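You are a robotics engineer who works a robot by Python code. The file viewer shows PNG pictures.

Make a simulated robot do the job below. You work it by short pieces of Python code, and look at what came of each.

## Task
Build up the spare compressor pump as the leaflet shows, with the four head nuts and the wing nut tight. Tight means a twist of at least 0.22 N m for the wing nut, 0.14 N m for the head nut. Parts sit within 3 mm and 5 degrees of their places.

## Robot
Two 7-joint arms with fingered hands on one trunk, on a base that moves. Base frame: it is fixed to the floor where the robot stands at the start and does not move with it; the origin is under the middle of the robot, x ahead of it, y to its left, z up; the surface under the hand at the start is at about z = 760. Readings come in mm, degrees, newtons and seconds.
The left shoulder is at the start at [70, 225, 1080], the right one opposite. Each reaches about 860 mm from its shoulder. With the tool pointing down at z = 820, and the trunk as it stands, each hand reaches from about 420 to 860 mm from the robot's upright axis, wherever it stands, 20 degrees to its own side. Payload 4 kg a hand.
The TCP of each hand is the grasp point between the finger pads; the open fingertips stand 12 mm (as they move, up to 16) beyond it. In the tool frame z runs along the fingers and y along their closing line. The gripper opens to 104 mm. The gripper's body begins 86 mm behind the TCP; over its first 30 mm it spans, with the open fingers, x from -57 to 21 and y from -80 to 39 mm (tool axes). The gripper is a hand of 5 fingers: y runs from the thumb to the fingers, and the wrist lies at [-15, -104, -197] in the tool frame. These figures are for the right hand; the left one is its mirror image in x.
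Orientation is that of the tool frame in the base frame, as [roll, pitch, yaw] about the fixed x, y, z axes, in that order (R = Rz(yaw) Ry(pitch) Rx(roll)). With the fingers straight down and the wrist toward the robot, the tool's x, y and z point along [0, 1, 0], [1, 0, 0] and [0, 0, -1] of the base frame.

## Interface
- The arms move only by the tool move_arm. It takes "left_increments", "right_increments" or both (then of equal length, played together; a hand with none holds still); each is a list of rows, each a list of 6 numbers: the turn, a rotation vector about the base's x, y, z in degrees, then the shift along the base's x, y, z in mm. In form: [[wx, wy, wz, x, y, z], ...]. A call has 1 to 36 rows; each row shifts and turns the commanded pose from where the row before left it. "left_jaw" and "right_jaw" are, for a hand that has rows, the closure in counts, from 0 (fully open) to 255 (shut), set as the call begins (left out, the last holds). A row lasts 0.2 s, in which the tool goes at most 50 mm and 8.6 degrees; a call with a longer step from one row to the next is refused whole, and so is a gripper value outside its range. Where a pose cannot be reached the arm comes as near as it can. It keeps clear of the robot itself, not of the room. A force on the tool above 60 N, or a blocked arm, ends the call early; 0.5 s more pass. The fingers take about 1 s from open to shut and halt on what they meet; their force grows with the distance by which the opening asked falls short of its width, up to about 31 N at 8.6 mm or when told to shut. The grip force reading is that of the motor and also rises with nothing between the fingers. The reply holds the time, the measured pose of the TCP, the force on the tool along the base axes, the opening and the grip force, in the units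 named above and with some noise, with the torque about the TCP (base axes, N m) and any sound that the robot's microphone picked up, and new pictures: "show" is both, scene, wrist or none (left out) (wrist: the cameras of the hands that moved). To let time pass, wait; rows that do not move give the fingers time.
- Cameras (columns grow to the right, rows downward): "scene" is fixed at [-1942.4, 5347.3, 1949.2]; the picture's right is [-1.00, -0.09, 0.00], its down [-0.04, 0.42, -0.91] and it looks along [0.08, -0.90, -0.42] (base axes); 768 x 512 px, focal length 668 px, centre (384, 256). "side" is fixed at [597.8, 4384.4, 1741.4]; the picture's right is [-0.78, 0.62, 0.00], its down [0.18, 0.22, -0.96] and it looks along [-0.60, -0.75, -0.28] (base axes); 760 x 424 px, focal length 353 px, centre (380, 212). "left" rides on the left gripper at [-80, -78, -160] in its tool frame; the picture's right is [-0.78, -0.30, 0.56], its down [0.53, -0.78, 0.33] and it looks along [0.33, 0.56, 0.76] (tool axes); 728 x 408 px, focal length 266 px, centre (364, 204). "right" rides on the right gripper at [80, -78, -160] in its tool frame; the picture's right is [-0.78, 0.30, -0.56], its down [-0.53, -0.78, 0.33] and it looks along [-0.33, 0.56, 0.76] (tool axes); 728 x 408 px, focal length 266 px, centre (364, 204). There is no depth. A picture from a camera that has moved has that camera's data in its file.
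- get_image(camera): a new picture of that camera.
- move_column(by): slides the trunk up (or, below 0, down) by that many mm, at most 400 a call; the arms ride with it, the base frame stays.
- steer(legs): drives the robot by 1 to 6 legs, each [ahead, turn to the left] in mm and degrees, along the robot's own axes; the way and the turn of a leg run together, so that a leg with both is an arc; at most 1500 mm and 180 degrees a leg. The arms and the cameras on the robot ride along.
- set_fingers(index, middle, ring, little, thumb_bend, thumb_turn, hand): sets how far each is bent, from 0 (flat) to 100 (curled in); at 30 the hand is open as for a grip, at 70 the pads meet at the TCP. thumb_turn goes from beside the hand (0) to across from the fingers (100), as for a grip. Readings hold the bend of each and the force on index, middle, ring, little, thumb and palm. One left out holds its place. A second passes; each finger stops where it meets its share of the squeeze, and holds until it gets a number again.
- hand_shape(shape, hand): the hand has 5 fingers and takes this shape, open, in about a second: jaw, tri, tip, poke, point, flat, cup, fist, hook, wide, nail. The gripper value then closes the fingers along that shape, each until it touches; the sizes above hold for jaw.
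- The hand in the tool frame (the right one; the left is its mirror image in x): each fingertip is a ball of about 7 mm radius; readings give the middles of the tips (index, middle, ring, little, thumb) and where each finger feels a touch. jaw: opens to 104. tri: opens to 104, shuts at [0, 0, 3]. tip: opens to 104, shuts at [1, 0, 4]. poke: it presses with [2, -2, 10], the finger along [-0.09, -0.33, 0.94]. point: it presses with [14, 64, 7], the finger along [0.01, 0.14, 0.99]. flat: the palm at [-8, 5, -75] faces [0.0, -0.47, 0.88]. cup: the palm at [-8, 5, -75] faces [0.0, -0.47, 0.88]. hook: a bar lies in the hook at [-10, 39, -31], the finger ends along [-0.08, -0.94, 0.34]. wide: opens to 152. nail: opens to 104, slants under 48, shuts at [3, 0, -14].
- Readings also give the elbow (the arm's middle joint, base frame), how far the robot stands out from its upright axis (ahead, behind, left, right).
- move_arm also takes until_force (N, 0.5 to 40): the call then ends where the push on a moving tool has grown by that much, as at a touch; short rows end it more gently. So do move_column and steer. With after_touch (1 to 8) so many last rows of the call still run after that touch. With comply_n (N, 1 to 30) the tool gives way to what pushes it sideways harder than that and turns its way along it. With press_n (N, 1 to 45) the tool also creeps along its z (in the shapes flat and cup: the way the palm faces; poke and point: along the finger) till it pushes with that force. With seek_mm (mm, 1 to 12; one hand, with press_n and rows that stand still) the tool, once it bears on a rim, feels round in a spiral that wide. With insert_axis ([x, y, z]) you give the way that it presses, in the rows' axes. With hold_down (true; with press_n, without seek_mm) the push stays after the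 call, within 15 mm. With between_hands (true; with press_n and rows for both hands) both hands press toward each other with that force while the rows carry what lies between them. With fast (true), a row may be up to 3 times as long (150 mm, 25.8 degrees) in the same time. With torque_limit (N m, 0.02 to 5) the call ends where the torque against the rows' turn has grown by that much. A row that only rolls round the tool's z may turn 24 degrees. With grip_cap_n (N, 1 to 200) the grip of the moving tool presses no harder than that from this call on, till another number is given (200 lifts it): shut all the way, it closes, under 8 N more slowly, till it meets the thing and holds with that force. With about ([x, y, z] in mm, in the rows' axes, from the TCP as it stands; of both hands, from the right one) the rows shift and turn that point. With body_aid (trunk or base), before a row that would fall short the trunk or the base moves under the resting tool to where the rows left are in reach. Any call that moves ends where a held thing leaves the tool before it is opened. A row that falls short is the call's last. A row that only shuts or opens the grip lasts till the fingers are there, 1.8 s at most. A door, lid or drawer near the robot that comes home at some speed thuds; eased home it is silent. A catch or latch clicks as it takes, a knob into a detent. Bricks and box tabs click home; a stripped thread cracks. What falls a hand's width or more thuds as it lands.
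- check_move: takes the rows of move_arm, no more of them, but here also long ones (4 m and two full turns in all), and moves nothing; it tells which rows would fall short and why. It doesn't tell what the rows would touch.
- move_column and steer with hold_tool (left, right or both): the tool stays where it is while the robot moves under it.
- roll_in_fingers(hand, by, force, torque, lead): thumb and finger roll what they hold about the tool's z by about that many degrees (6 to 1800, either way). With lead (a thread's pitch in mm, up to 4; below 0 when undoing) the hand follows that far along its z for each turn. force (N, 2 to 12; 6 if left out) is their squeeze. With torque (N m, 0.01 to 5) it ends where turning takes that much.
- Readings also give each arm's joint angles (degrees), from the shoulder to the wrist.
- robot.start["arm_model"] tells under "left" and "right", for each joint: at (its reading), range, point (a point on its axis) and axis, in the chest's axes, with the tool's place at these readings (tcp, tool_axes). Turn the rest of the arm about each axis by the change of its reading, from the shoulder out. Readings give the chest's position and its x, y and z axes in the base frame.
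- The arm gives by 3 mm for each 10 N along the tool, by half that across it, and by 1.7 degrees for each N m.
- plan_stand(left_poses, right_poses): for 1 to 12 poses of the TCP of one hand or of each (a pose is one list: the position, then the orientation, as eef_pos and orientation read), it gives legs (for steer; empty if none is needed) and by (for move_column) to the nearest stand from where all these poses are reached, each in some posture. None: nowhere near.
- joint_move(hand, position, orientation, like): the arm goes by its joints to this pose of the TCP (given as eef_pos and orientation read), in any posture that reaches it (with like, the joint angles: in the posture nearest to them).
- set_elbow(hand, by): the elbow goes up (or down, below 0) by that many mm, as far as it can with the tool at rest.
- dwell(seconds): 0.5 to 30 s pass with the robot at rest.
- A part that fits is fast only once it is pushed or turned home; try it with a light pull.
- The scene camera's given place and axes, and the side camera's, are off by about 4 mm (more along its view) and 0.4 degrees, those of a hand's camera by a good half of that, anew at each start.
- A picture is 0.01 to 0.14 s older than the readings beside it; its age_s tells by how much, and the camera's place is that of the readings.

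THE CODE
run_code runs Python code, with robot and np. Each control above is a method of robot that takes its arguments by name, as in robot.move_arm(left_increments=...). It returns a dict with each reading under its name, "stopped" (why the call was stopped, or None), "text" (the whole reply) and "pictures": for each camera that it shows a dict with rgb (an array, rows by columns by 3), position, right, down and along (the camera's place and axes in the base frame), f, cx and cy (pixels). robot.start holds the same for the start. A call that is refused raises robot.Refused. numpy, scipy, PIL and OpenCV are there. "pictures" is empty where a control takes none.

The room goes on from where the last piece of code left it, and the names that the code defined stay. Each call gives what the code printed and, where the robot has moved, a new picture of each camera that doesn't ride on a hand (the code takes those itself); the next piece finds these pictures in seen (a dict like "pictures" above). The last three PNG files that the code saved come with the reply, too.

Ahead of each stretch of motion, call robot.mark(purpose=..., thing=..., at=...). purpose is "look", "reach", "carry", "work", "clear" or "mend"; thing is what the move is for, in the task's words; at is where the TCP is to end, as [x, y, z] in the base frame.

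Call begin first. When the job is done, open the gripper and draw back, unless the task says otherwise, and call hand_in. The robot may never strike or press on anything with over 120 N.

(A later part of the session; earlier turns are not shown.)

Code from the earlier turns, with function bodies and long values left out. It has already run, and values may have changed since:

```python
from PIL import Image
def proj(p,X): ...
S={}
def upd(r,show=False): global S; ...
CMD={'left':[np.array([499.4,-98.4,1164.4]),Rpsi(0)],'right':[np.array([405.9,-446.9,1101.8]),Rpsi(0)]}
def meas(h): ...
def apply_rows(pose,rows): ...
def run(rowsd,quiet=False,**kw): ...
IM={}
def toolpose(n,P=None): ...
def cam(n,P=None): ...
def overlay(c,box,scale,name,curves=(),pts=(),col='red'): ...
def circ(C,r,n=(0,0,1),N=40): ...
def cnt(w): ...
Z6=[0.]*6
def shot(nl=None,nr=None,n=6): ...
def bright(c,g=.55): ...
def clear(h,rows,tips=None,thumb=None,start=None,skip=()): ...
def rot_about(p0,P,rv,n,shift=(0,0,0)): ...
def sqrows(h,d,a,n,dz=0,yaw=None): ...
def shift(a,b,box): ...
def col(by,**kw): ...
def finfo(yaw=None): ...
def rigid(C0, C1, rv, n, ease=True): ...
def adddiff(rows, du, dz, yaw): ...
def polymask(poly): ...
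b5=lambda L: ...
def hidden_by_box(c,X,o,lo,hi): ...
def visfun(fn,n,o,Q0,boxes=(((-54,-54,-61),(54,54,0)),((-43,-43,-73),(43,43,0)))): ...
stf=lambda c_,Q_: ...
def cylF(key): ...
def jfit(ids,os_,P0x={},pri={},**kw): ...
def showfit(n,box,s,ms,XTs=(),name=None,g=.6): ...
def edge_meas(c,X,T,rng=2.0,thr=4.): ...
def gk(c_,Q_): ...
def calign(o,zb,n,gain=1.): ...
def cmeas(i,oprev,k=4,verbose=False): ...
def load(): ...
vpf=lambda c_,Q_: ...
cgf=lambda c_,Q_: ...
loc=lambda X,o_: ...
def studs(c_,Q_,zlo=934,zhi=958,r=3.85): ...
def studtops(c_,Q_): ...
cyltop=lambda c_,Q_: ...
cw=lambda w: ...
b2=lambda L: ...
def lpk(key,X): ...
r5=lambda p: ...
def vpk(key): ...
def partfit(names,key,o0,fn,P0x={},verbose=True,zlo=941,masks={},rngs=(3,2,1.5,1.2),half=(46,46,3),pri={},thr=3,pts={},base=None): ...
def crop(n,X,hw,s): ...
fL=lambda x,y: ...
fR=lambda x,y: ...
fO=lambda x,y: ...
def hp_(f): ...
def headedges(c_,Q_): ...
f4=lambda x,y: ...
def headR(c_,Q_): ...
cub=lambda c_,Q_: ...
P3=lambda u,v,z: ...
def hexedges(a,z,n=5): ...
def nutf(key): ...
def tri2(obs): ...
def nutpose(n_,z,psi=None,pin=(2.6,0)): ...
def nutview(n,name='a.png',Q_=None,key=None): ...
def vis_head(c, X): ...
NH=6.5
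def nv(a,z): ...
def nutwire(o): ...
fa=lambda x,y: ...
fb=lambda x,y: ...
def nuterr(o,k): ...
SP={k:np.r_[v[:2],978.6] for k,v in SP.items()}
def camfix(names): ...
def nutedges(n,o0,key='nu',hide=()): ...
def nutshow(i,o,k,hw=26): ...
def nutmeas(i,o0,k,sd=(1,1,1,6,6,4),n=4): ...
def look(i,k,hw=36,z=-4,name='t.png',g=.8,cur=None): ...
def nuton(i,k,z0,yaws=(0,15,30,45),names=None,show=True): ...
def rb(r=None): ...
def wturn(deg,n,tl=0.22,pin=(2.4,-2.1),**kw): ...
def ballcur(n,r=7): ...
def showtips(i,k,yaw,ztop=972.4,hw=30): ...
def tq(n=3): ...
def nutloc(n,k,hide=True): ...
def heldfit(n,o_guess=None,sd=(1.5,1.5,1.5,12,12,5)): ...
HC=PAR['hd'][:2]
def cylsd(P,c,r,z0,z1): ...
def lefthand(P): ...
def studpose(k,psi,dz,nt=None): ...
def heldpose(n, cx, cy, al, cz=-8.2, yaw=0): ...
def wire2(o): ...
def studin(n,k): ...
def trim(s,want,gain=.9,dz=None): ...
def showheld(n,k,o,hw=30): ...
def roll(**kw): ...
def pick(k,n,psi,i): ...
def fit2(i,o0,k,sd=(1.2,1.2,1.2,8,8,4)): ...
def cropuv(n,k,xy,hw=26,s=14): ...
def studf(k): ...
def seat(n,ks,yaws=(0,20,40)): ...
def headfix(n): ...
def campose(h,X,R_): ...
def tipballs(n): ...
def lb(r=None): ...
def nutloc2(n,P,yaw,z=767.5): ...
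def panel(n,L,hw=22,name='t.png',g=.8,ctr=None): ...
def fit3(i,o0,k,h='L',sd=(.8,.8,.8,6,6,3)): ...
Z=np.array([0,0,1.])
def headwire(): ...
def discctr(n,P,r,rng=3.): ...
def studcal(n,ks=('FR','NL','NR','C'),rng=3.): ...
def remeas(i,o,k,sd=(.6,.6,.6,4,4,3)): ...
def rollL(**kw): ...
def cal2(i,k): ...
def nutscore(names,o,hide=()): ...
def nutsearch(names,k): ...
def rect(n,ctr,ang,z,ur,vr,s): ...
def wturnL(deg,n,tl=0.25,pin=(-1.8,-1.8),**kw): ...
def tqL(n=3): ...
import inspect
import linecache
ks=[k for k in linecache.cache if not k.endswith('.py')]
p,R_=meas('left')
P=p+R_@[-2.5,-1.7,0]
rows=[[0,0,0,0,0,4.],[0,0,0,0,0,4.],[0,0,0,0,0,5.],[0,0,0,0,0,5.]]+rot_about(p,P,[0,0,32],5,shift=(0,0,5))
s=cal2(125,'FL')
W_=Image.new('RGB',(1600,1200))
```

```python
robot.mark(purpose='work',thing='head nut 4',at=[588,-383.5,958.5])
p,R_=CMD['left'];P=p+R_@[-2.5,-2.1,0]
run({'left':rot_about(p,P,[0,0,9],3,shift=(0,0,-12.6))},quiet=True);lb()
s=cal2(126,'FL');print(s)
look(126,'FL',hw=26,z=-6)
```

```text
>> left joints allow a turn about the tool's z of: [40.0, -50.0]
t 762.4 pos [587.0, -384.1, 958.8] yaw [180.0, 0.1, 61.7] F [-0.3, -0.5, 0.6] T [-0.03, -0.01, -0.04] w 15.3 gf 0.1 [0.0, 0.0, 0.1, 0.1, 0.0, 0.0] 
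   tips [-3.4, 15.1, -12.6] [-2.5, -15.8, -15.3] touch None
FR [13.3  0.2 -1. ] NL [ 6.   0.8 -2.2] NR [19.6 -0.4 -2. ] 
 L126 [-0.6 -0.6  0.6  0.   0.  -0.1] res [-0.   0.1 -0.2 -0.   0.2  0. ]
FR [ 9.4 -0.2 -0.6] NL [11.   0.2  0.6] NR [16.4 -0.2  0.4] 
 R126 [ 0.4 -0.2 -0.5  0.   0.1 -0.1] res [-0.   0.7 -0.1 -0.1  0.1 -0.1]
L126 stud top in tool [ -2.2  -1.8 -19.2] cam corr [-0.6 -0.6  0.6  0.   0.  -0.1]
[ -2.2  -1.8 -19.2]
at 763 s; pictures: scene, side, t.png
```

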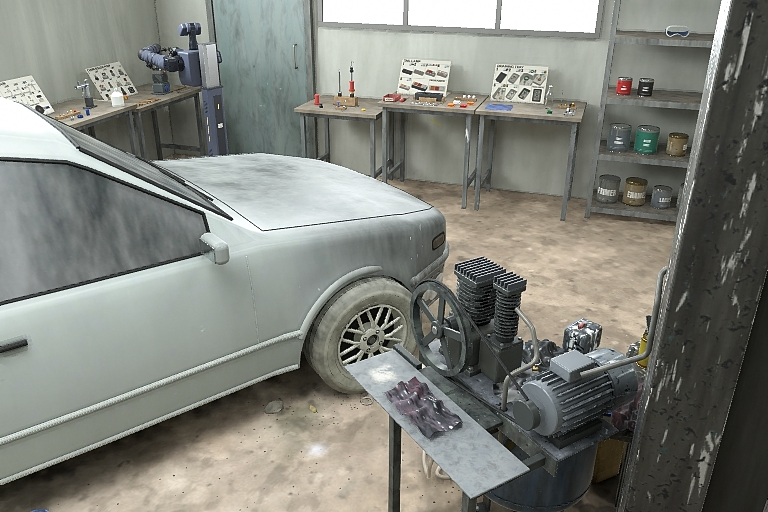

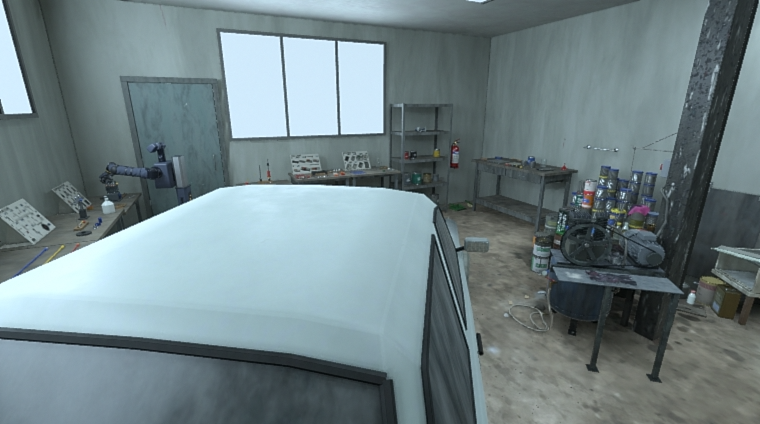

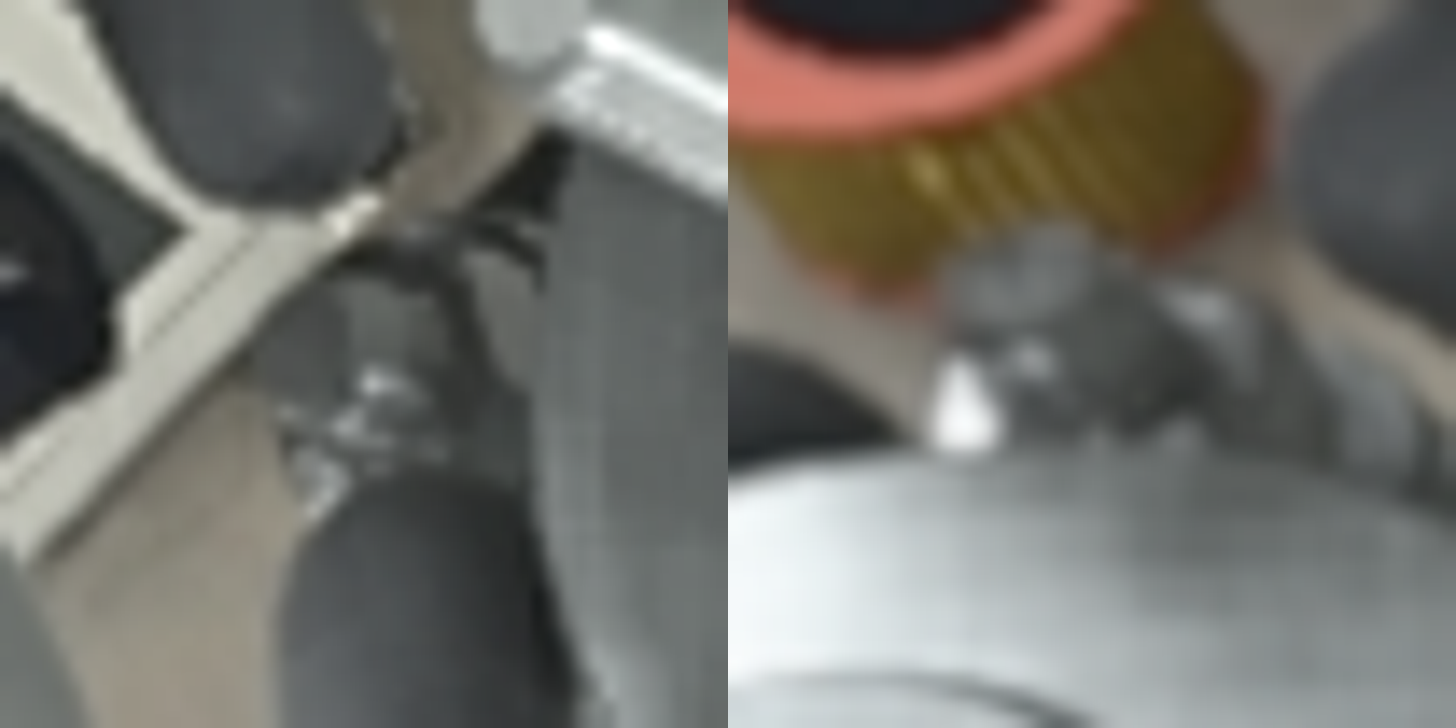

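```python
r=rollL(by=90,force=12)
print('\n'.join(l for l in r['text'].split('\n') if not l.startswith('right')))
s=cal2(127,'FL')
def yawpanel(names,k,ys,z=972.2,name='t.png',hwL=18,hwR=14):
    W_=Image.new('RGB',(400*(len(ys)+1),400*len(names)))
    for j,y in enumerate([None]+list(ys)):
      for a_,n in enumerate(names):
        c=cam(n);P=SP[k]+[0,0,-8];u,v=proj(c,P).astype(int);hw=int(round(266*12.5/((P-c['position'])@c['along'])))+2
        overlay(bright(c,.7 if n[0]=='L' else 1.),(u-hw,v-hw,u+hw,v+hw),400//(2*hw),name,[(w_,'red') for w_ in nutwire(np.r_[SP[k][:2],z,0,0,y])[:8]] if y is not None else []);W_.paste(Image.open(name),(400*j,400*a_))
    W_.save(name)
def yawscores(n,k,z=972.2):
    v=np.array([nutscore([n],np.r_[SP[k][:2],z,0,0,y]) for y in range(0,60,3)]);print(n,k,'best',3*v.argmax(),np.round(v,1).tolist())
for n in('L126','L127','R126','R127'): yawscores(n,'FL')
yawpanel(['L126','L127','R127'],'FL',(2,-18,-38))
```

```text
STOPPED: it turns too hard, or the strokes slip, at about 0.05 N m
t 769.5 pos [587.2, -383.9, 958.9] yaw [180.0, 0.1, 61.7] F [-0.7, 0.7, -0.3] T [0.04, -0.01, 0.0] w 14.9 gf 0.1 [0.0, 0.1, 0.0, 0.0, 0.0, 0.0] 
   tips [-8.9, 15.2, -13.0] [0.9, -15.2, -15.4] touch None
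['fingers rolled: 40.0', 'strokes: 2', 'stopped: it turns too hard, or the strokes slip, at about 0.05 N m']
time: 769.5
left_eef_pos: [587.2, -383.9, 958.9]
left_orientation: [180.0, 0.1, 61.7]
left_contact_force: [-0.7, 0.7, -0.3]
left_mean force: [-0.21, 0.33, 1.13]
left_torque: [0.04, -0.01, 0.0]
left_grip_width: 14.9
left_grip_force: 0.1
left_shape: nail
left_bend: [73.0, 95.0, 97.0, 98.0, 50.0, 100.0]
left_finger forces: [0.0, 0.1, 0.0, 0.0, 0.0, 0.0]
left_fingertips: [[-8.9, 15.2, -13.0], [7.7, -3.6, -50.2], [25.0, -5.8, -57.5], [35.8, -6.5, -63.4], [0.9, -15.2, -15.4]]
left_joint angles: [98.2, 3.6, -92.6, 64.2, -115.1, 75.0, -113.8]
left_elbow: [486.4, -10.7, 1143.0]
trunk travel left (down, up): [-594.0, 346.0]
robot x, y, heading: [26.8, -2.4, -30.0]
stands out: [797.0, 270.0, 308.0, 408.0]
chest position: [28.9, -8.2, 1099.1]
chest axes: [[0.8666, -0.499, -0.0002], [0.499, 0.8666, 0.0001], [0.0002, -0.0002, 1.0]]
fingers rolled: 40.0
strokes: 2
stopped: it turns too hard, or the strokes slip, at about 0.05 N m
FR [14.5  0.2 -0.8] NL [ 6.7  0.6 -2.4] NR [20.  -0.8 -2.2] 
 L127 [-0.8 -0.7  0.8 -0.  -0.  -0.1] res [-0.1 -0.  -0.1 -0.1  0.2  0.2]
FR [10.   0.8  1.4] NL [11.1  0.4  0. ] NR [16.7  0.4  0. ] 
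 R127 [ 0.7 -0.1  0.1 -0.1 -0.1  0. ] res [-0.4 -0.8  0.1 -0.   0.   0.3]
L127 stud top in tool [ -2.3  -1.7 -18.9] cam corr [-0.8 -0.7  0.8 -0.  -0.  -0.1]
L126 FL best 0 [16.6, 16.5, 16.2, 14.8, 14.4, 13.3, 11.8, 11.4, 11.1, 11.0, 10.6, 11.5, 12.7, 11.7, 12.8, 13.2, 14.0, 14.4, 15.9, 16.5]
L127 FL best 54 [14.3, 14.1, 13.7, 12.8, 12.6, 12.8, 12.3, 12.0, 11.2, 11.1, 10.8, 10.3, 10.4, 11.0, 11.1, 11.8, 12.8, 14.1, 15.6, 14.4]
R126 FL best 0 [17.6, 17.2, 16.6, 15.9, 15.4, 14.2, 13.8, 13.6, 14.4, 13.0, 13.6, 14.4, 14.9, 14.5, 14.2, 14.8, 15.9, 16.0, 16.3, 17.1]
R127 FL best 0 [18.4, 18.2, 18.4, 17.9, 17.3, 17.0, 16.5, 15.4, 15.7, 14.9, 16.1, 16.3, 16.3, 15.8, 15.3, 15.4, 16.6, 16.5, 16.5, 17.0]
at 769 s; pictures: scene, side, t.png
```

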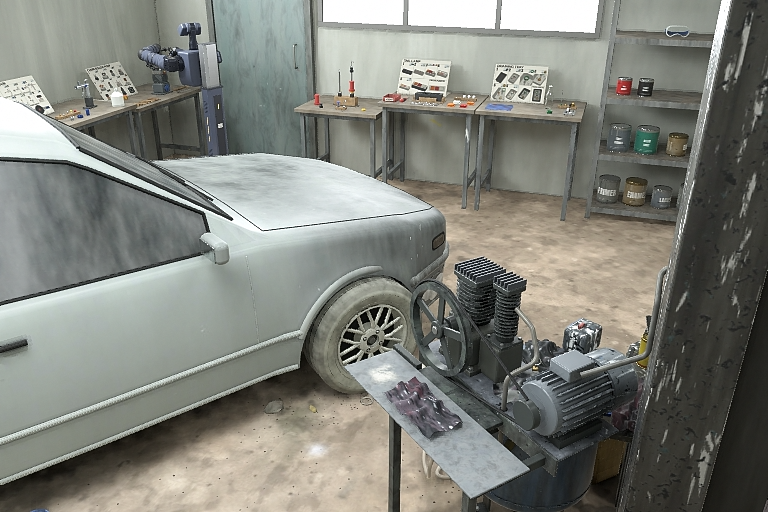

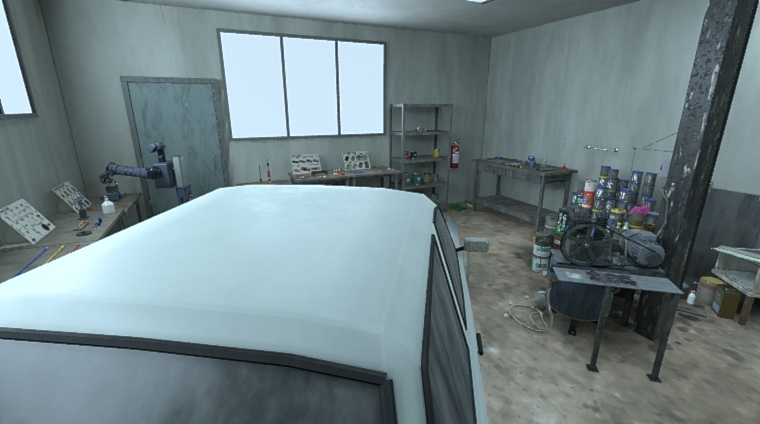

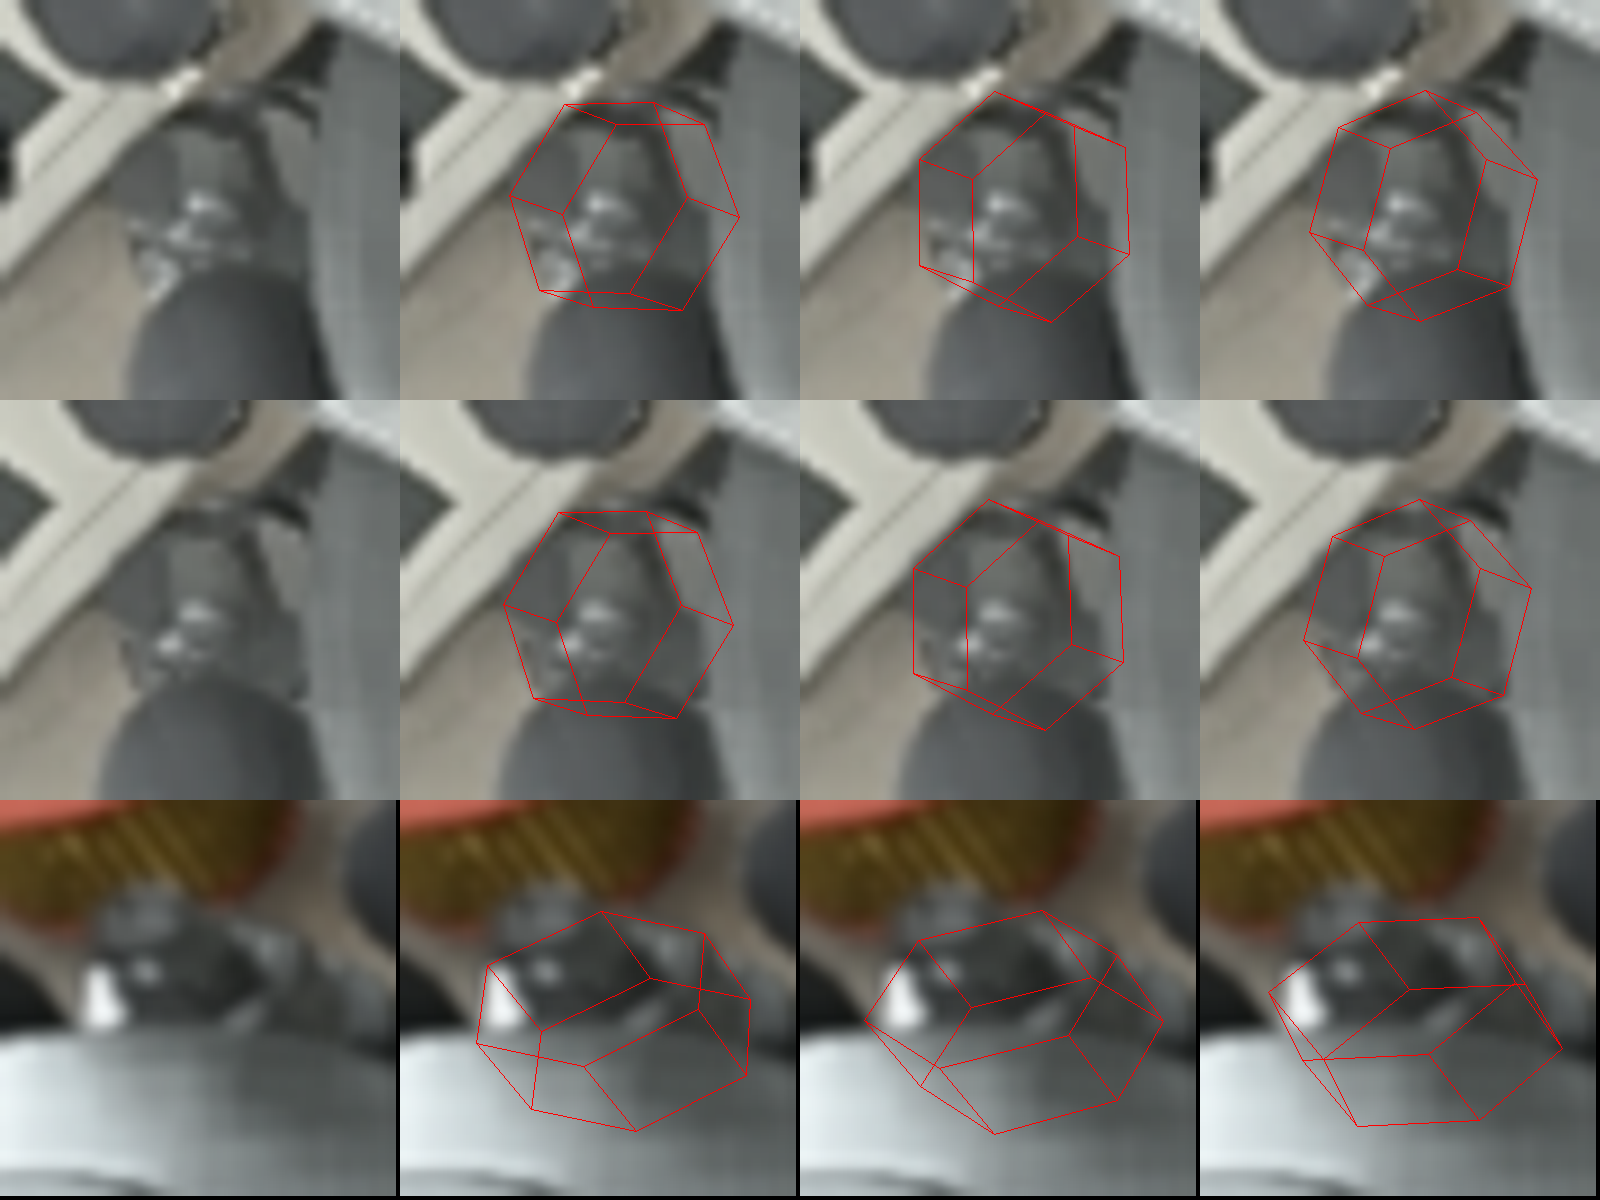

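```python
p,R_=CMD['left'];P=p+R_@[-2.3,-1.7,0]
rows=rot_about(p,P,[0,0,6],2)
clear('left',rows,tips=[[-3.5,11,-14]]+S['left_fingertips'][1:4]+[[-3,-14,-15]])
run({'left':rows+[Z6]*4},left_jaw=255,grip_cap_n=5,quiet=True);lb()
for i in range(6):
    if min(S['left_finger forces'][0],S['left_finger forces'][4])>3: break
    upd(robot.dwell(seconds=0.5));lb()
run({'left':[[0,0,0,0,0,-1.],[0,0,0,0,0,-1.],Z6,Z6]},grip_cap_n=13,quiet=True);lb();tqL(2);lb()
```

```text
left {'studs': (-3, 0, [-3, -14, -15]), 'cyl': (33, 1, [-3, -14, -15]), 'head': (-3, 1, [-3, -14, -15]), 'cstud': (17, 1, [-5, -24, -76]), 'disc': (2, 1, [-3, -15, -24]), 'lefthand': (-113, 0, [15, -104, -197])}
  >> left_mean force: [-0.07, -0.16, 0.86] | left_touch: [[-3.0, 6.1, -9.1], -, -, -, [-2.3, -8.8, -8.9]] | right_mean force: [-0.07, 0.4, 0.01] | left joints allow a turn about the tool's z of: [50.0, -40.0]
t 771.1 pos [586.5, -383.6, 961.2] yaw [-179.8, 0.2, 67.8] F [0.4, -0.1, 0.5] T [-0.01, 0.04, 0.01] w 9.6 gf 5.4 [4.6, 0.0, 0.0, 0.0, 4.7, 0.1] 
   tips [-3.9, 10.2, -14.1] [-2.1, -12.7, -14.8] touch [[-3.0, 6.1, -9.1], None, None, None, [-2.3, -8.8, -8.9]]
  >> left_mean force: [-0.34, -0.94, 4.46] | left_touch: [[-2.1, 5.4, -8.5], -, -, -, [-1.8, -9.3, -9.3]] | right_mean force: [0.16, -0.29, 0.46] | left joints allow a turn about the tool's z of: [50.0, -40.0]
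t 772.0 pos [586.4, -383.8, 961.3] yaw [-179.9, 0.0, 67.8] F [0.7, -1.8, 3.9] T [-0.02, -0.02, 0.0] w 8.6 gf 12.4 [13.3, 0.1, 0.0, 0.0, 12.6, 0.0] 
   tips [-2.9, 11.0, -13.7] [-2.1, -12.7, -14.8] touch [[-2.1, 5.4, -8.5], None, None, None, [-1.8, -9.3, -9.3]]
   Tz [0.0, 0.0, -0.02] mean -0.007 w 8.5 [13.4, 0.0, 0.0, 0.1, 12.4, 0.0] [0.14, -0.54, 4.55]
t 773.0 pos [586.4, -383.7, 961.3] yaw [-179.9, -0.1, 67.8] F [0.0, -0.4, 3.3] T [-0.02, -0.03, -0.02] w 8.5 gf 13.2 [13.4, 0.0, 0.0, 0.1, 12.4, 0.0] 
   tips [-2.9, 11.0, -13.7] [-2.1, -12.7, -14.8] touch [[-2.8, 5.9, -7.8], None, None, None, [-1.7, -8.6, -9.4]]
at 773 s; pictures: scene, side
```

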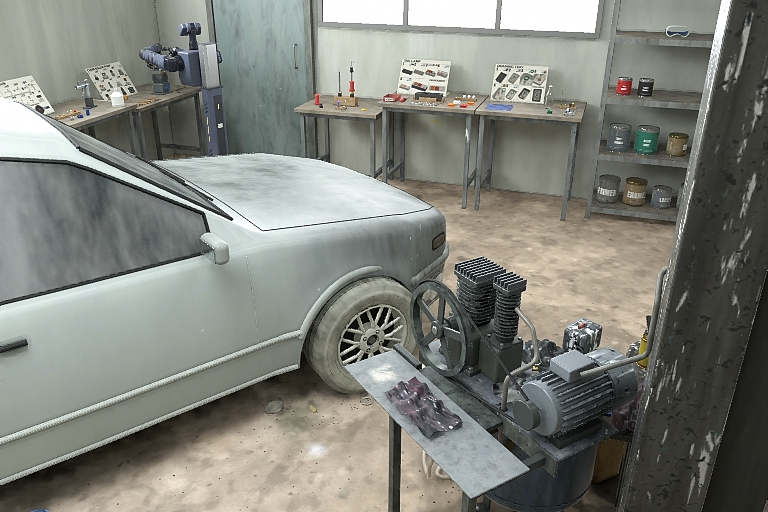

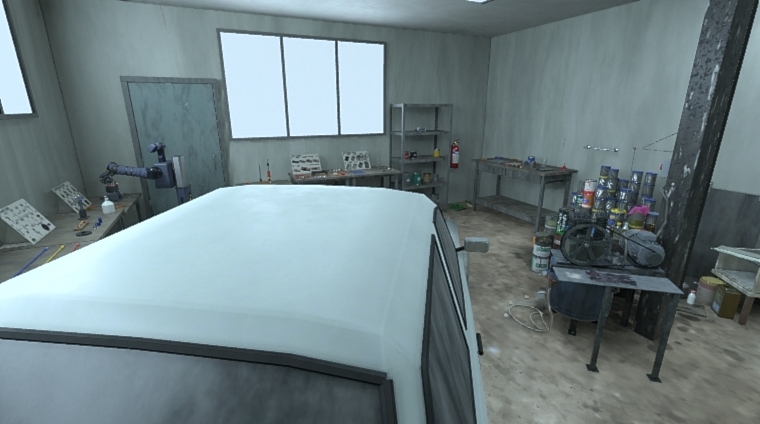

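```python
s=cal2(128,'FL');print(s, np.round(toolpose('L128')[0],1))
look(128,'FL',hw=26,z=-6,cur=[(circ(np.r_[SP['FL'][:2],965.9],9,Z),'cyan')])
```

```text
FR [14.8  0.2  0. ] NL [19.2 -1.   0.8] NR [20.9  0.2  0.4] 
 L128 [ 0.2 -1.4 -0.9 -0.1 -0.1  0.1] res [-0.3 -0.1  0.4 -0.1 -0.   0.2]
FR [ 9.4 -0.8 -1.2] NL [11.9 -1.  -1. ] NR [17.9 -0.4 -0.4] 
 R128 [ 0.2 -0.4 -0.4 -0.1  0.1 -0.1] res [ 0.2  0.2  0.   0.2 -0.3 -0.5]
L128 stud top in tool [ -1.8  -1.5 -18.1] cam corr [ 0.2 -1.4 -0.9 -0.1 -0.1  0.1]
[ -1.8  -1.5 -18.1] [ 586.8 -384.9  960.5]
at 773 s; pictures: t.png
```

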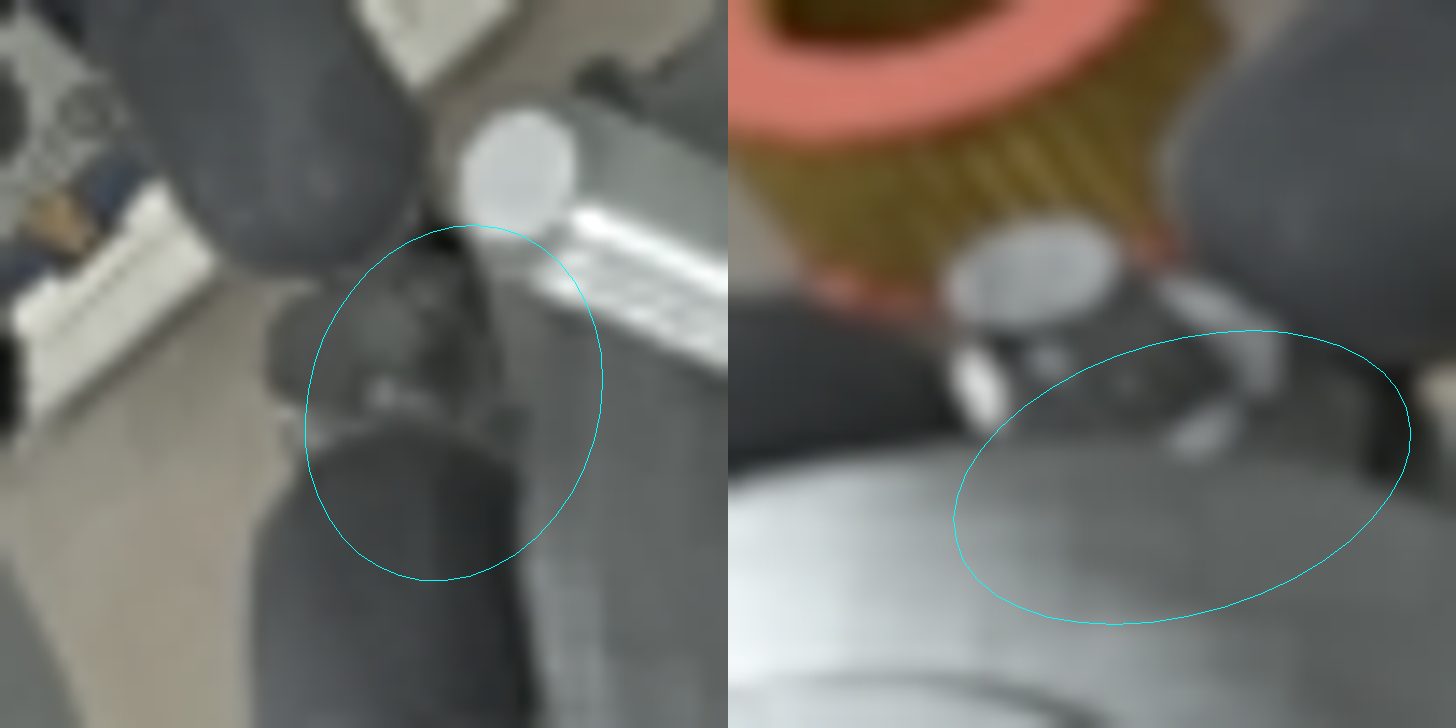

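```python
def stepL(deg,dz=0.,pin=(-1.9,-1.5),nd=2,**kw):
    p,R_=CMD['left'];P=p+R_@[pin[0],pin[1],0]
    r=run({'left':rot_about(p,P,[0,0,-deg],2,shift=(0,0,dz))},quiet=True,**kw) if False else upd(robot.move_arm(left_increments=rot_about(p,P,[0,0,-deg],2,shift=(0,0,dz)),**kw))
    CMD['left']=apply_rows(CMD['left'],rot_about(p,P,[0,0,-deg],2,shift=(0,0,dz)))
    return rep('left',nd)
def rep(h,nd=2):
    L=[S]
    for i in range(nd): L.append(upd(robot.dwell(seconds=0.5)))
    T=[l[h+'_torque'][2] for l in L];tt=[l[h+'_touch'] for l in L if l.get(h+'_touch') and l[h+'_touch'][0] and l[h+'_touch'][4]]
    I_=np.mean([t[0] for t in tt],0) if tt else np.zeros(3);T_=np.mean([t[4] for t in tt],0) if tt else np.zeros(3)
    print('psi %.0f z %.1f'%(S[h+'_orientation'][2]-90,S[h+'_eef_pos'][2]),'Tz',T,'%.3f'%np.mean(T),'F',S[h+'_mean force'],'w',S[h+'_grip_width'],'ff',S[h+'_finger forces'][0],S[h+'_finger forces'][4],'I',np.round(I_,1),'T',np.round(T_,1),'gap %.1f'%np.linalg.norm((I_-T_)[:2]),'tips x',S[h+'_fingertips'][0][0],S[h+'_fingertips'][4][0],S.get('sound') or '')
    return np.mean(T),np.linalg.norm((I_-T_)[:2])
for k in range(4):
    t_,g_=stepL(7,dz=-1. if k==0 else 0)
    if t_>0.19 or g_<11.5: break
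```

```text
psi -29 z 961.3 Tz [0.02, 0.06, 0.04] 0.040 F [0.01, 0.11, 6.84] w 8.5 ff 13.8 13.0 I [-3.2  6.1 -7.7] T [-2.8 -8.9 -8.9] gap 14.9 tips x -2.9 -2.7 
psi -36 z 960.1 Tz [0.04, 0.04, 0.02] 0.033 F [-0.8, 2.78, 6.23] w 8.6 ff 13.9 16.2 I [-2.8  5.8 -7.8] T [-3.8 -8.7 -9.3] gap 14.5 tips x -2.9 -1.4 
psi -43 z 959.7 Tz [-0.02, 0.01, -0.03] -0.013 F [1.43, 2.18, 5.08] w 8.9 ff 13.1 12.8 I [-2.8  6.2 -7.7] T [-5.9 -9.4 -9.3] gap 15.9 tips x -3.3 -1.4 
psi -50 z 958.6 Tz [-0.02, -0.01, 0.0] -0.010 F [1.29, 2.81, 5.12] w 8.9 ff 12.1 13.0 I [-3.1  5.  -8.8] T [-5.  -7.8 -9.6] gap 12.9 tips x -3.3 -1.9
at 780 s; pictures: scene, side
```

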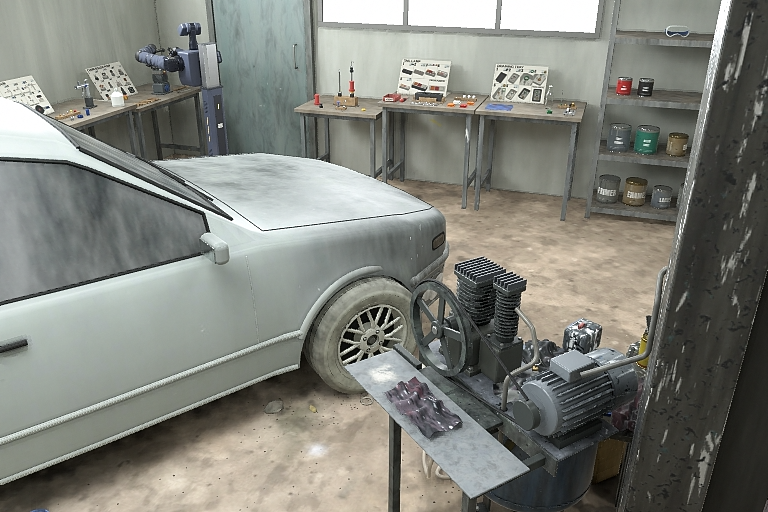

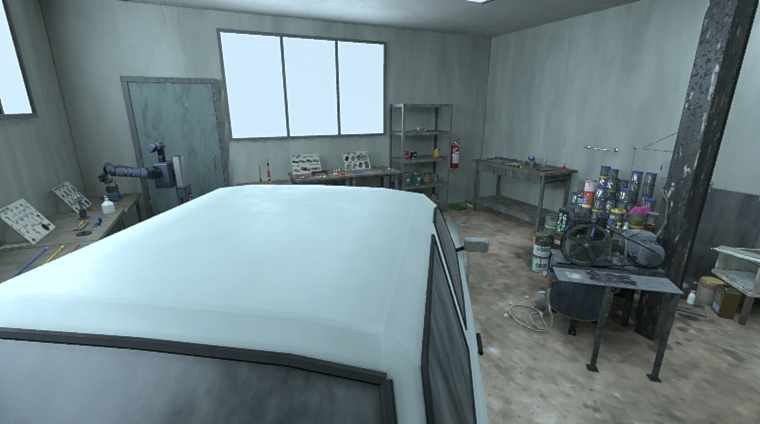

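```python
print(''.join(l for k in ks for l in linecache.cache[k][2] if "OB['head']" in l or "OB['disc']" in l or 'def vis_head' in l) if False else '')
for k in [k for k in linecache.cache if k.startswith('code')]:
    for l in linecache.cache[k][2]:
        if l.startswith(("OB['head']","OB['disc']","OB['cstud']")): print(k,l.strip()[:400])
shot('L129','R129',8);IM['R129']['d']=IM['R128']['d'].copy();IM['L129']['d']=np.array([0,-1.,0,0,0,0])
studcal('L129',ks=('FR','NL','NR'),rng=4);studcal('R129',ks=('FR','NL','NR'));print(studin('L129','FL'))
a=np.radians(-13.6);eu=np.array([np.cos(a),np.sin(a),0]);ev=np.array([-np.sin(a),np.cos(a),0])
def UV(u,v,z): return np.r_[HC,0]+u*eu+v*ev+[0,0,z]
W_=Image.new('RGB',(1500,1300))
c=cam('R129');overlay(bright(c,.8),(10,110,300,340),5,'t.png',[(np.array([UV(-42,v,z),UV(42,v,z)]),cl) for v,z,cl in((-17,977,'red'),(-17,963,'cyan'),(17,977,'red'))])
c=cam('L129');overlay(bright(c,.7),(320,110,560,310),6,'a.png',[(np.array([UV(-42,v,z),UV(42,v,z)]),cl) for v,z,cl in((17,977,'red'),(17,963,'cyan'),(-17,977,'red'))])
```

```text
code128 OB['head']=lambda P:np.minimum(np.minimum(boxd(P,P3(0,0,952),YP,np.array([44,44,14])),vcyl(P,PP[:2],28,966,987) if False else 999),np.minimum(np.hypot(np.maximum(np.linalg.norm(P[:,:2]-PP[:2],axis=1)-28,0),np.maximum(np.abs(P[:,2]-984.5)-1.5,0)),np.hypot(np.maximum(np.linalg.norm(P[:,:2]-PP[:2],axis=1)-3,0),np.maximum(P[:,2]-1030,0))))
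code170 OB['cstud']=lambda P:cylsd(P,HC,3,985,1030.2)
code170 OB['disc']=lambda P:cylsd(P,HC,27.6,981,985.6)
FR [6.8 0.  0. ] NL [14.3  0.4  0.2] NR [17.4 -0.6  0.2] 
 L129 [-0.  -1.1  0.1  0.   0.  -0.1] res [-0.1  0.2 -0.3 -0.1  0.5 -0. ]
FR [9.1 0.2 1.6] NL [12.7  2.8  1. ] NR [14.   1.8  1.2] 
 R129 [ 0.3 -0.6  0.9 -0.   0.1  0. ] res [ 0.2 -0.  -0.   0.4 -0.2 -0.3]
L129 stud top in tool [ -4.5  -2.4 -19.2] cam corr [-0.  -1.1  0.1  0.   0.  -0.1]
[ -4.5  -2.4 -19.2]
at 780 s; pictures: t.png, a.png
```

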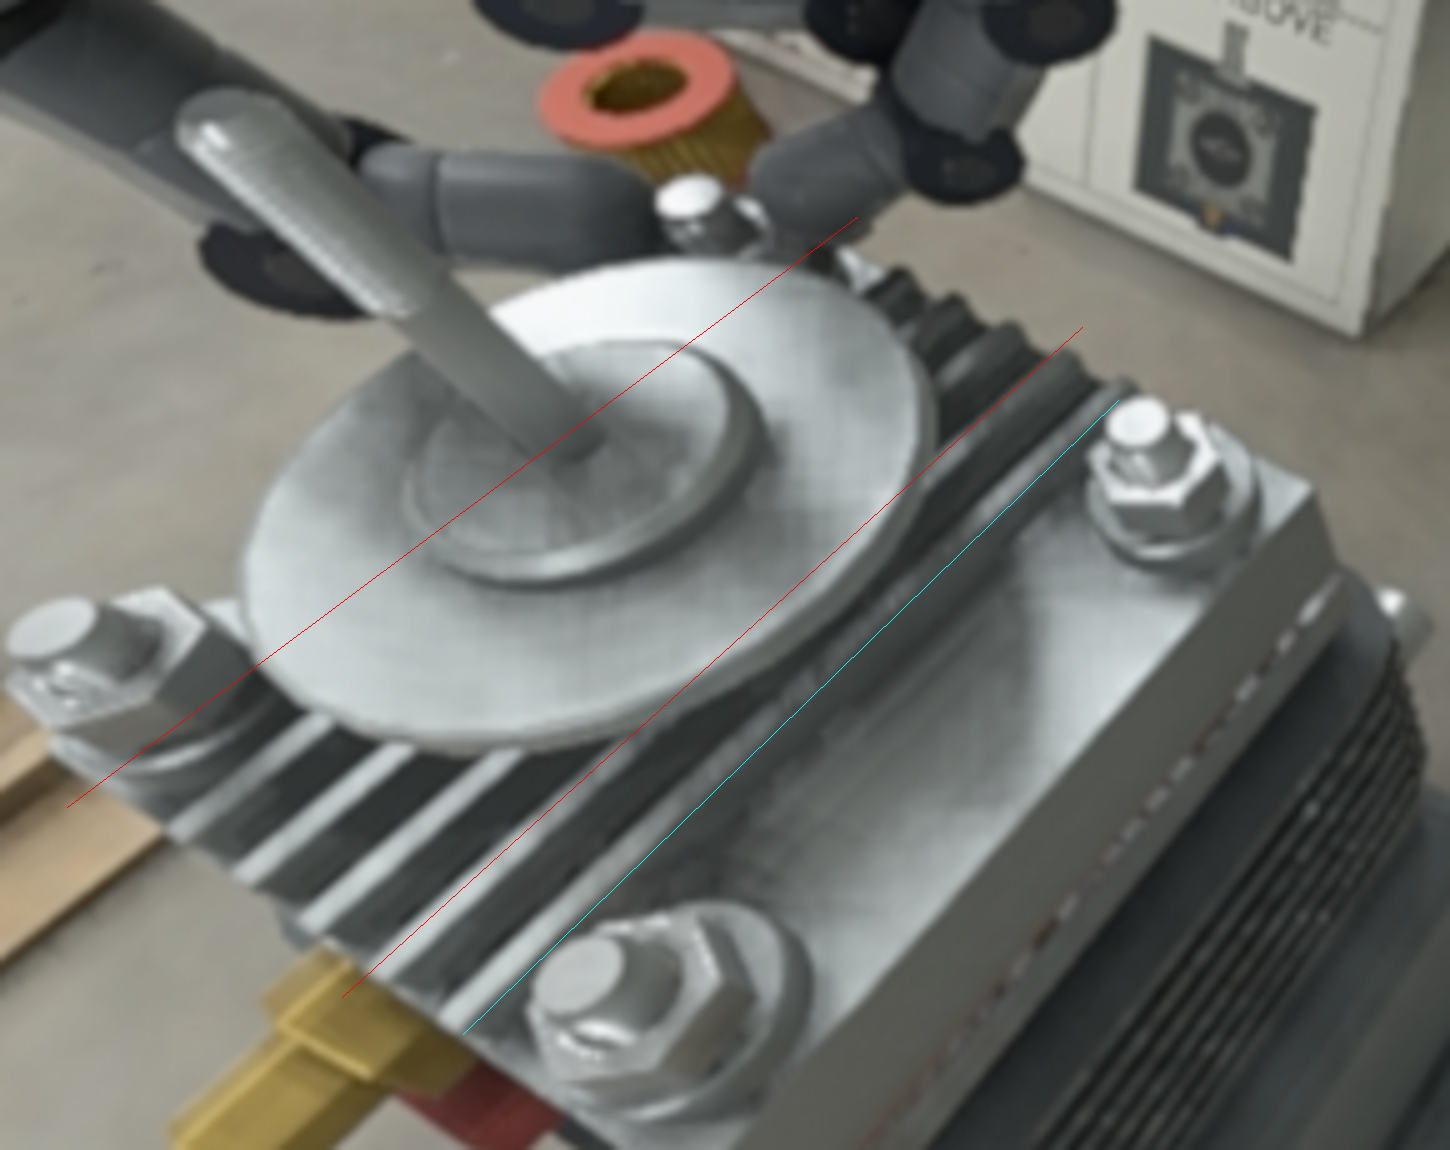

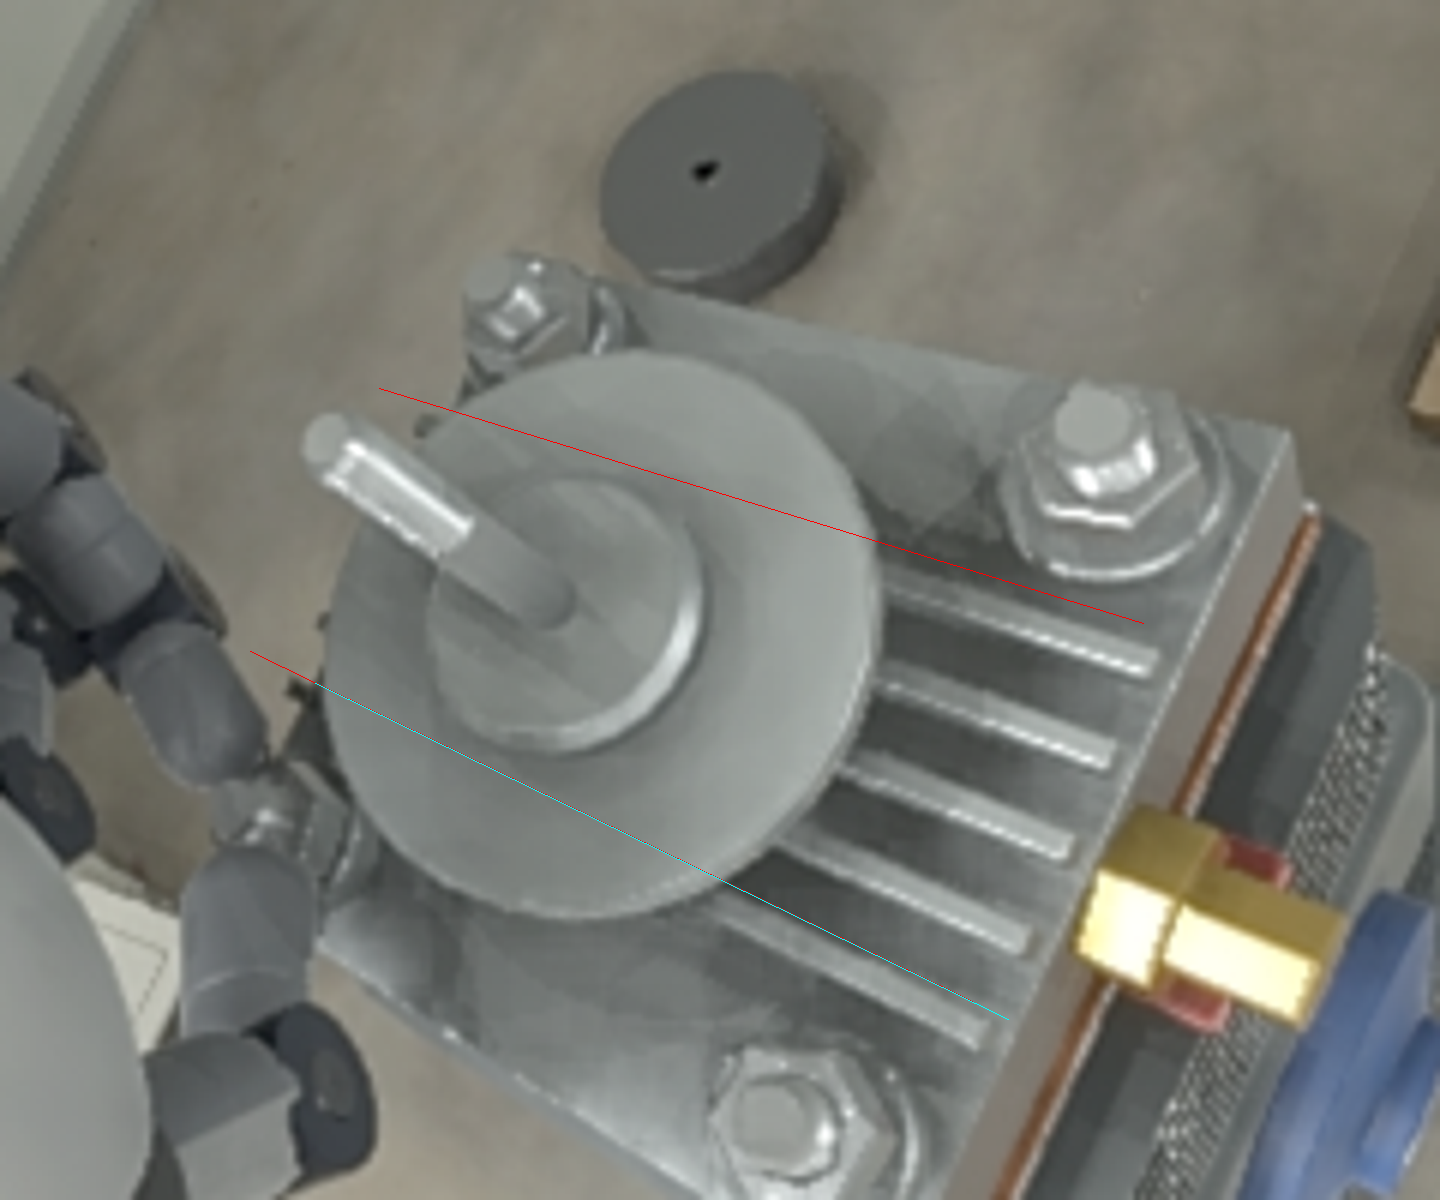

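```python
p,R_=CMD['left'];P=p+R_@[-4.5,-2.2,0];sh=R_@[-2.0,-0.5,0]
run({'left':rot_about(p,P,[0,0,-8],2,shift=sh)},quiet=True);rep('left',1)
run({'left':[Z6]*2},grip_cap_n=20,quiet=True);t_,g_=rep('left',1)
for k in range(3):
    if t_>0.19 or g_<11.3: break
    t_,g_=stepL(4,pin=(-2.5,-1.7),nd=3)
```

```text
>> left_touch: [[-0.4, 4.4, -8.4], -, -, -, [-1.4, -7.9, -10.2]] | left joints allow a turn about the tool's z of: [10.0, -80.0]
psi -58 z 958.3 Tz [0.02, 0.01] 0.015 F [3.18, 4.11, 5.23] w 8.9 ff 12.8 14.7 I [-0.7  4.9 -9. ] T [ -1.   -7.8 -10. ] gap 12.7 tips x -3.3 -1.1 
  >> left_mean force: [3.2, 3.92, 5.36] | left_touch: [[-1.0, 4.7, -8.6], -, -, -, [-1.2, -7.3, -9.9]] | right_mean force: [0.21, 0.23, 0.38] | left joints allow a turn about the tool's z of: [10.0, -80.0]
psi -58 z 958.6 Tz [0.02, 0.05] 0.035 F [3.11, 3.48, 6.01] w 7.7 ff 17.0 18.6 I [-1.   4.7 -8.4] T [ -1.1  -7.7 -10.3] gap 12.4 tips x -3.6 -2.4 
psi -62 z 958.6 Tz [0.05, 0.06, 0.07, 0.08] 0.065 F [4.63, 1.47, 5.43] w 7.6 ff 17.5 17.6 I [-1.   5.  -8.2] T [ -1.   -8.1 -10. ] gap 13.1 tips x -3.6 -2.4 
psi -66 z 958.6 Tz [0.08, 0.11, 0.09, 0.14] 0.105 F [4.19, 2.27, 4.85] w 7.6 ff 17.6 18.0 I [-3.1  5.1 -7.9] T [-0.8 -8.  -8.8] gap 13.3 tips x -3.6 -2.4 
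psi -70 z 960.0 Tz [0.16, 0.08, 0.13, 0.1] 0.117 F [3.66, 1.72, 5.39] w 7.9 ff 17.7 18.9 I [-5.4  6.  -7.7] T [-0.8 -7.9 -8.6] gap 14.7 tips x -3.0 -2.4
at 788 s; pictures: scene, side
```

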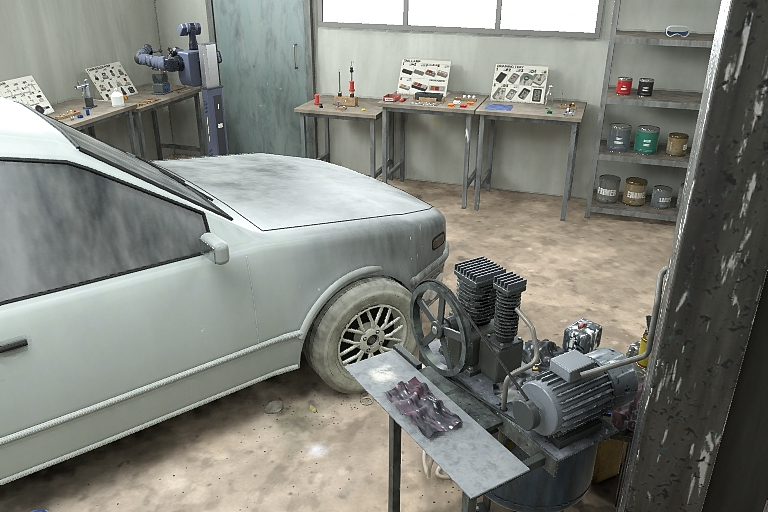

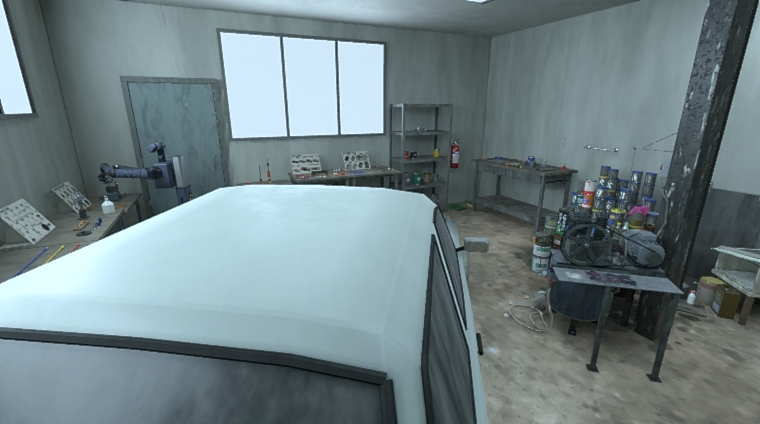

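```python
for cap in (25,31):
    run({'left':[[0,0,0,0,0,-0.7],Z6]},grip_cap_n=cap,quiet=True);t_,g_=rep('left',4)
    if t_>0.19 or g_<11.8: break
```

```text
>> left_touch: [[-5.1, 6.3, -8.5], -, -, -, [-1.3, -8.0, -9.2]] | left joints allow a turn about the tool's z of: [0.0, -90.0]
psi -70 z 959.9 Tz [0.12, 0.16, 0.13, 0.14, 0.1] 0.130 F [2.56, 2.62, 6.01] w 7.9 ff 21.9 24.1 I [-4.9  6.1 -7.9] T [-1.1 -8.1 -9.1] gap 14.7 tips x -3.0 -2.4 
  >> left_touch: [[-5.1, 6.1, -8.1], -, -, -, [-0.7, -7.5, -8.7]] | left joints allow a turn about the tool's z of: [0.0, -90.0]
psi -70 z 959.9 Tz [0.12, 0.16, 0.14, 0.12, 0.15] 0.138 F [4.26, 2.76, 8.37] w 7.9 ff 27.2 28.6 I [-5.1  6.  -8.1] T [-0.2 -8.2 -8.8] gap 15.0 tips x -3.0 -2.4
at 793 s; pictures: scene, side
```

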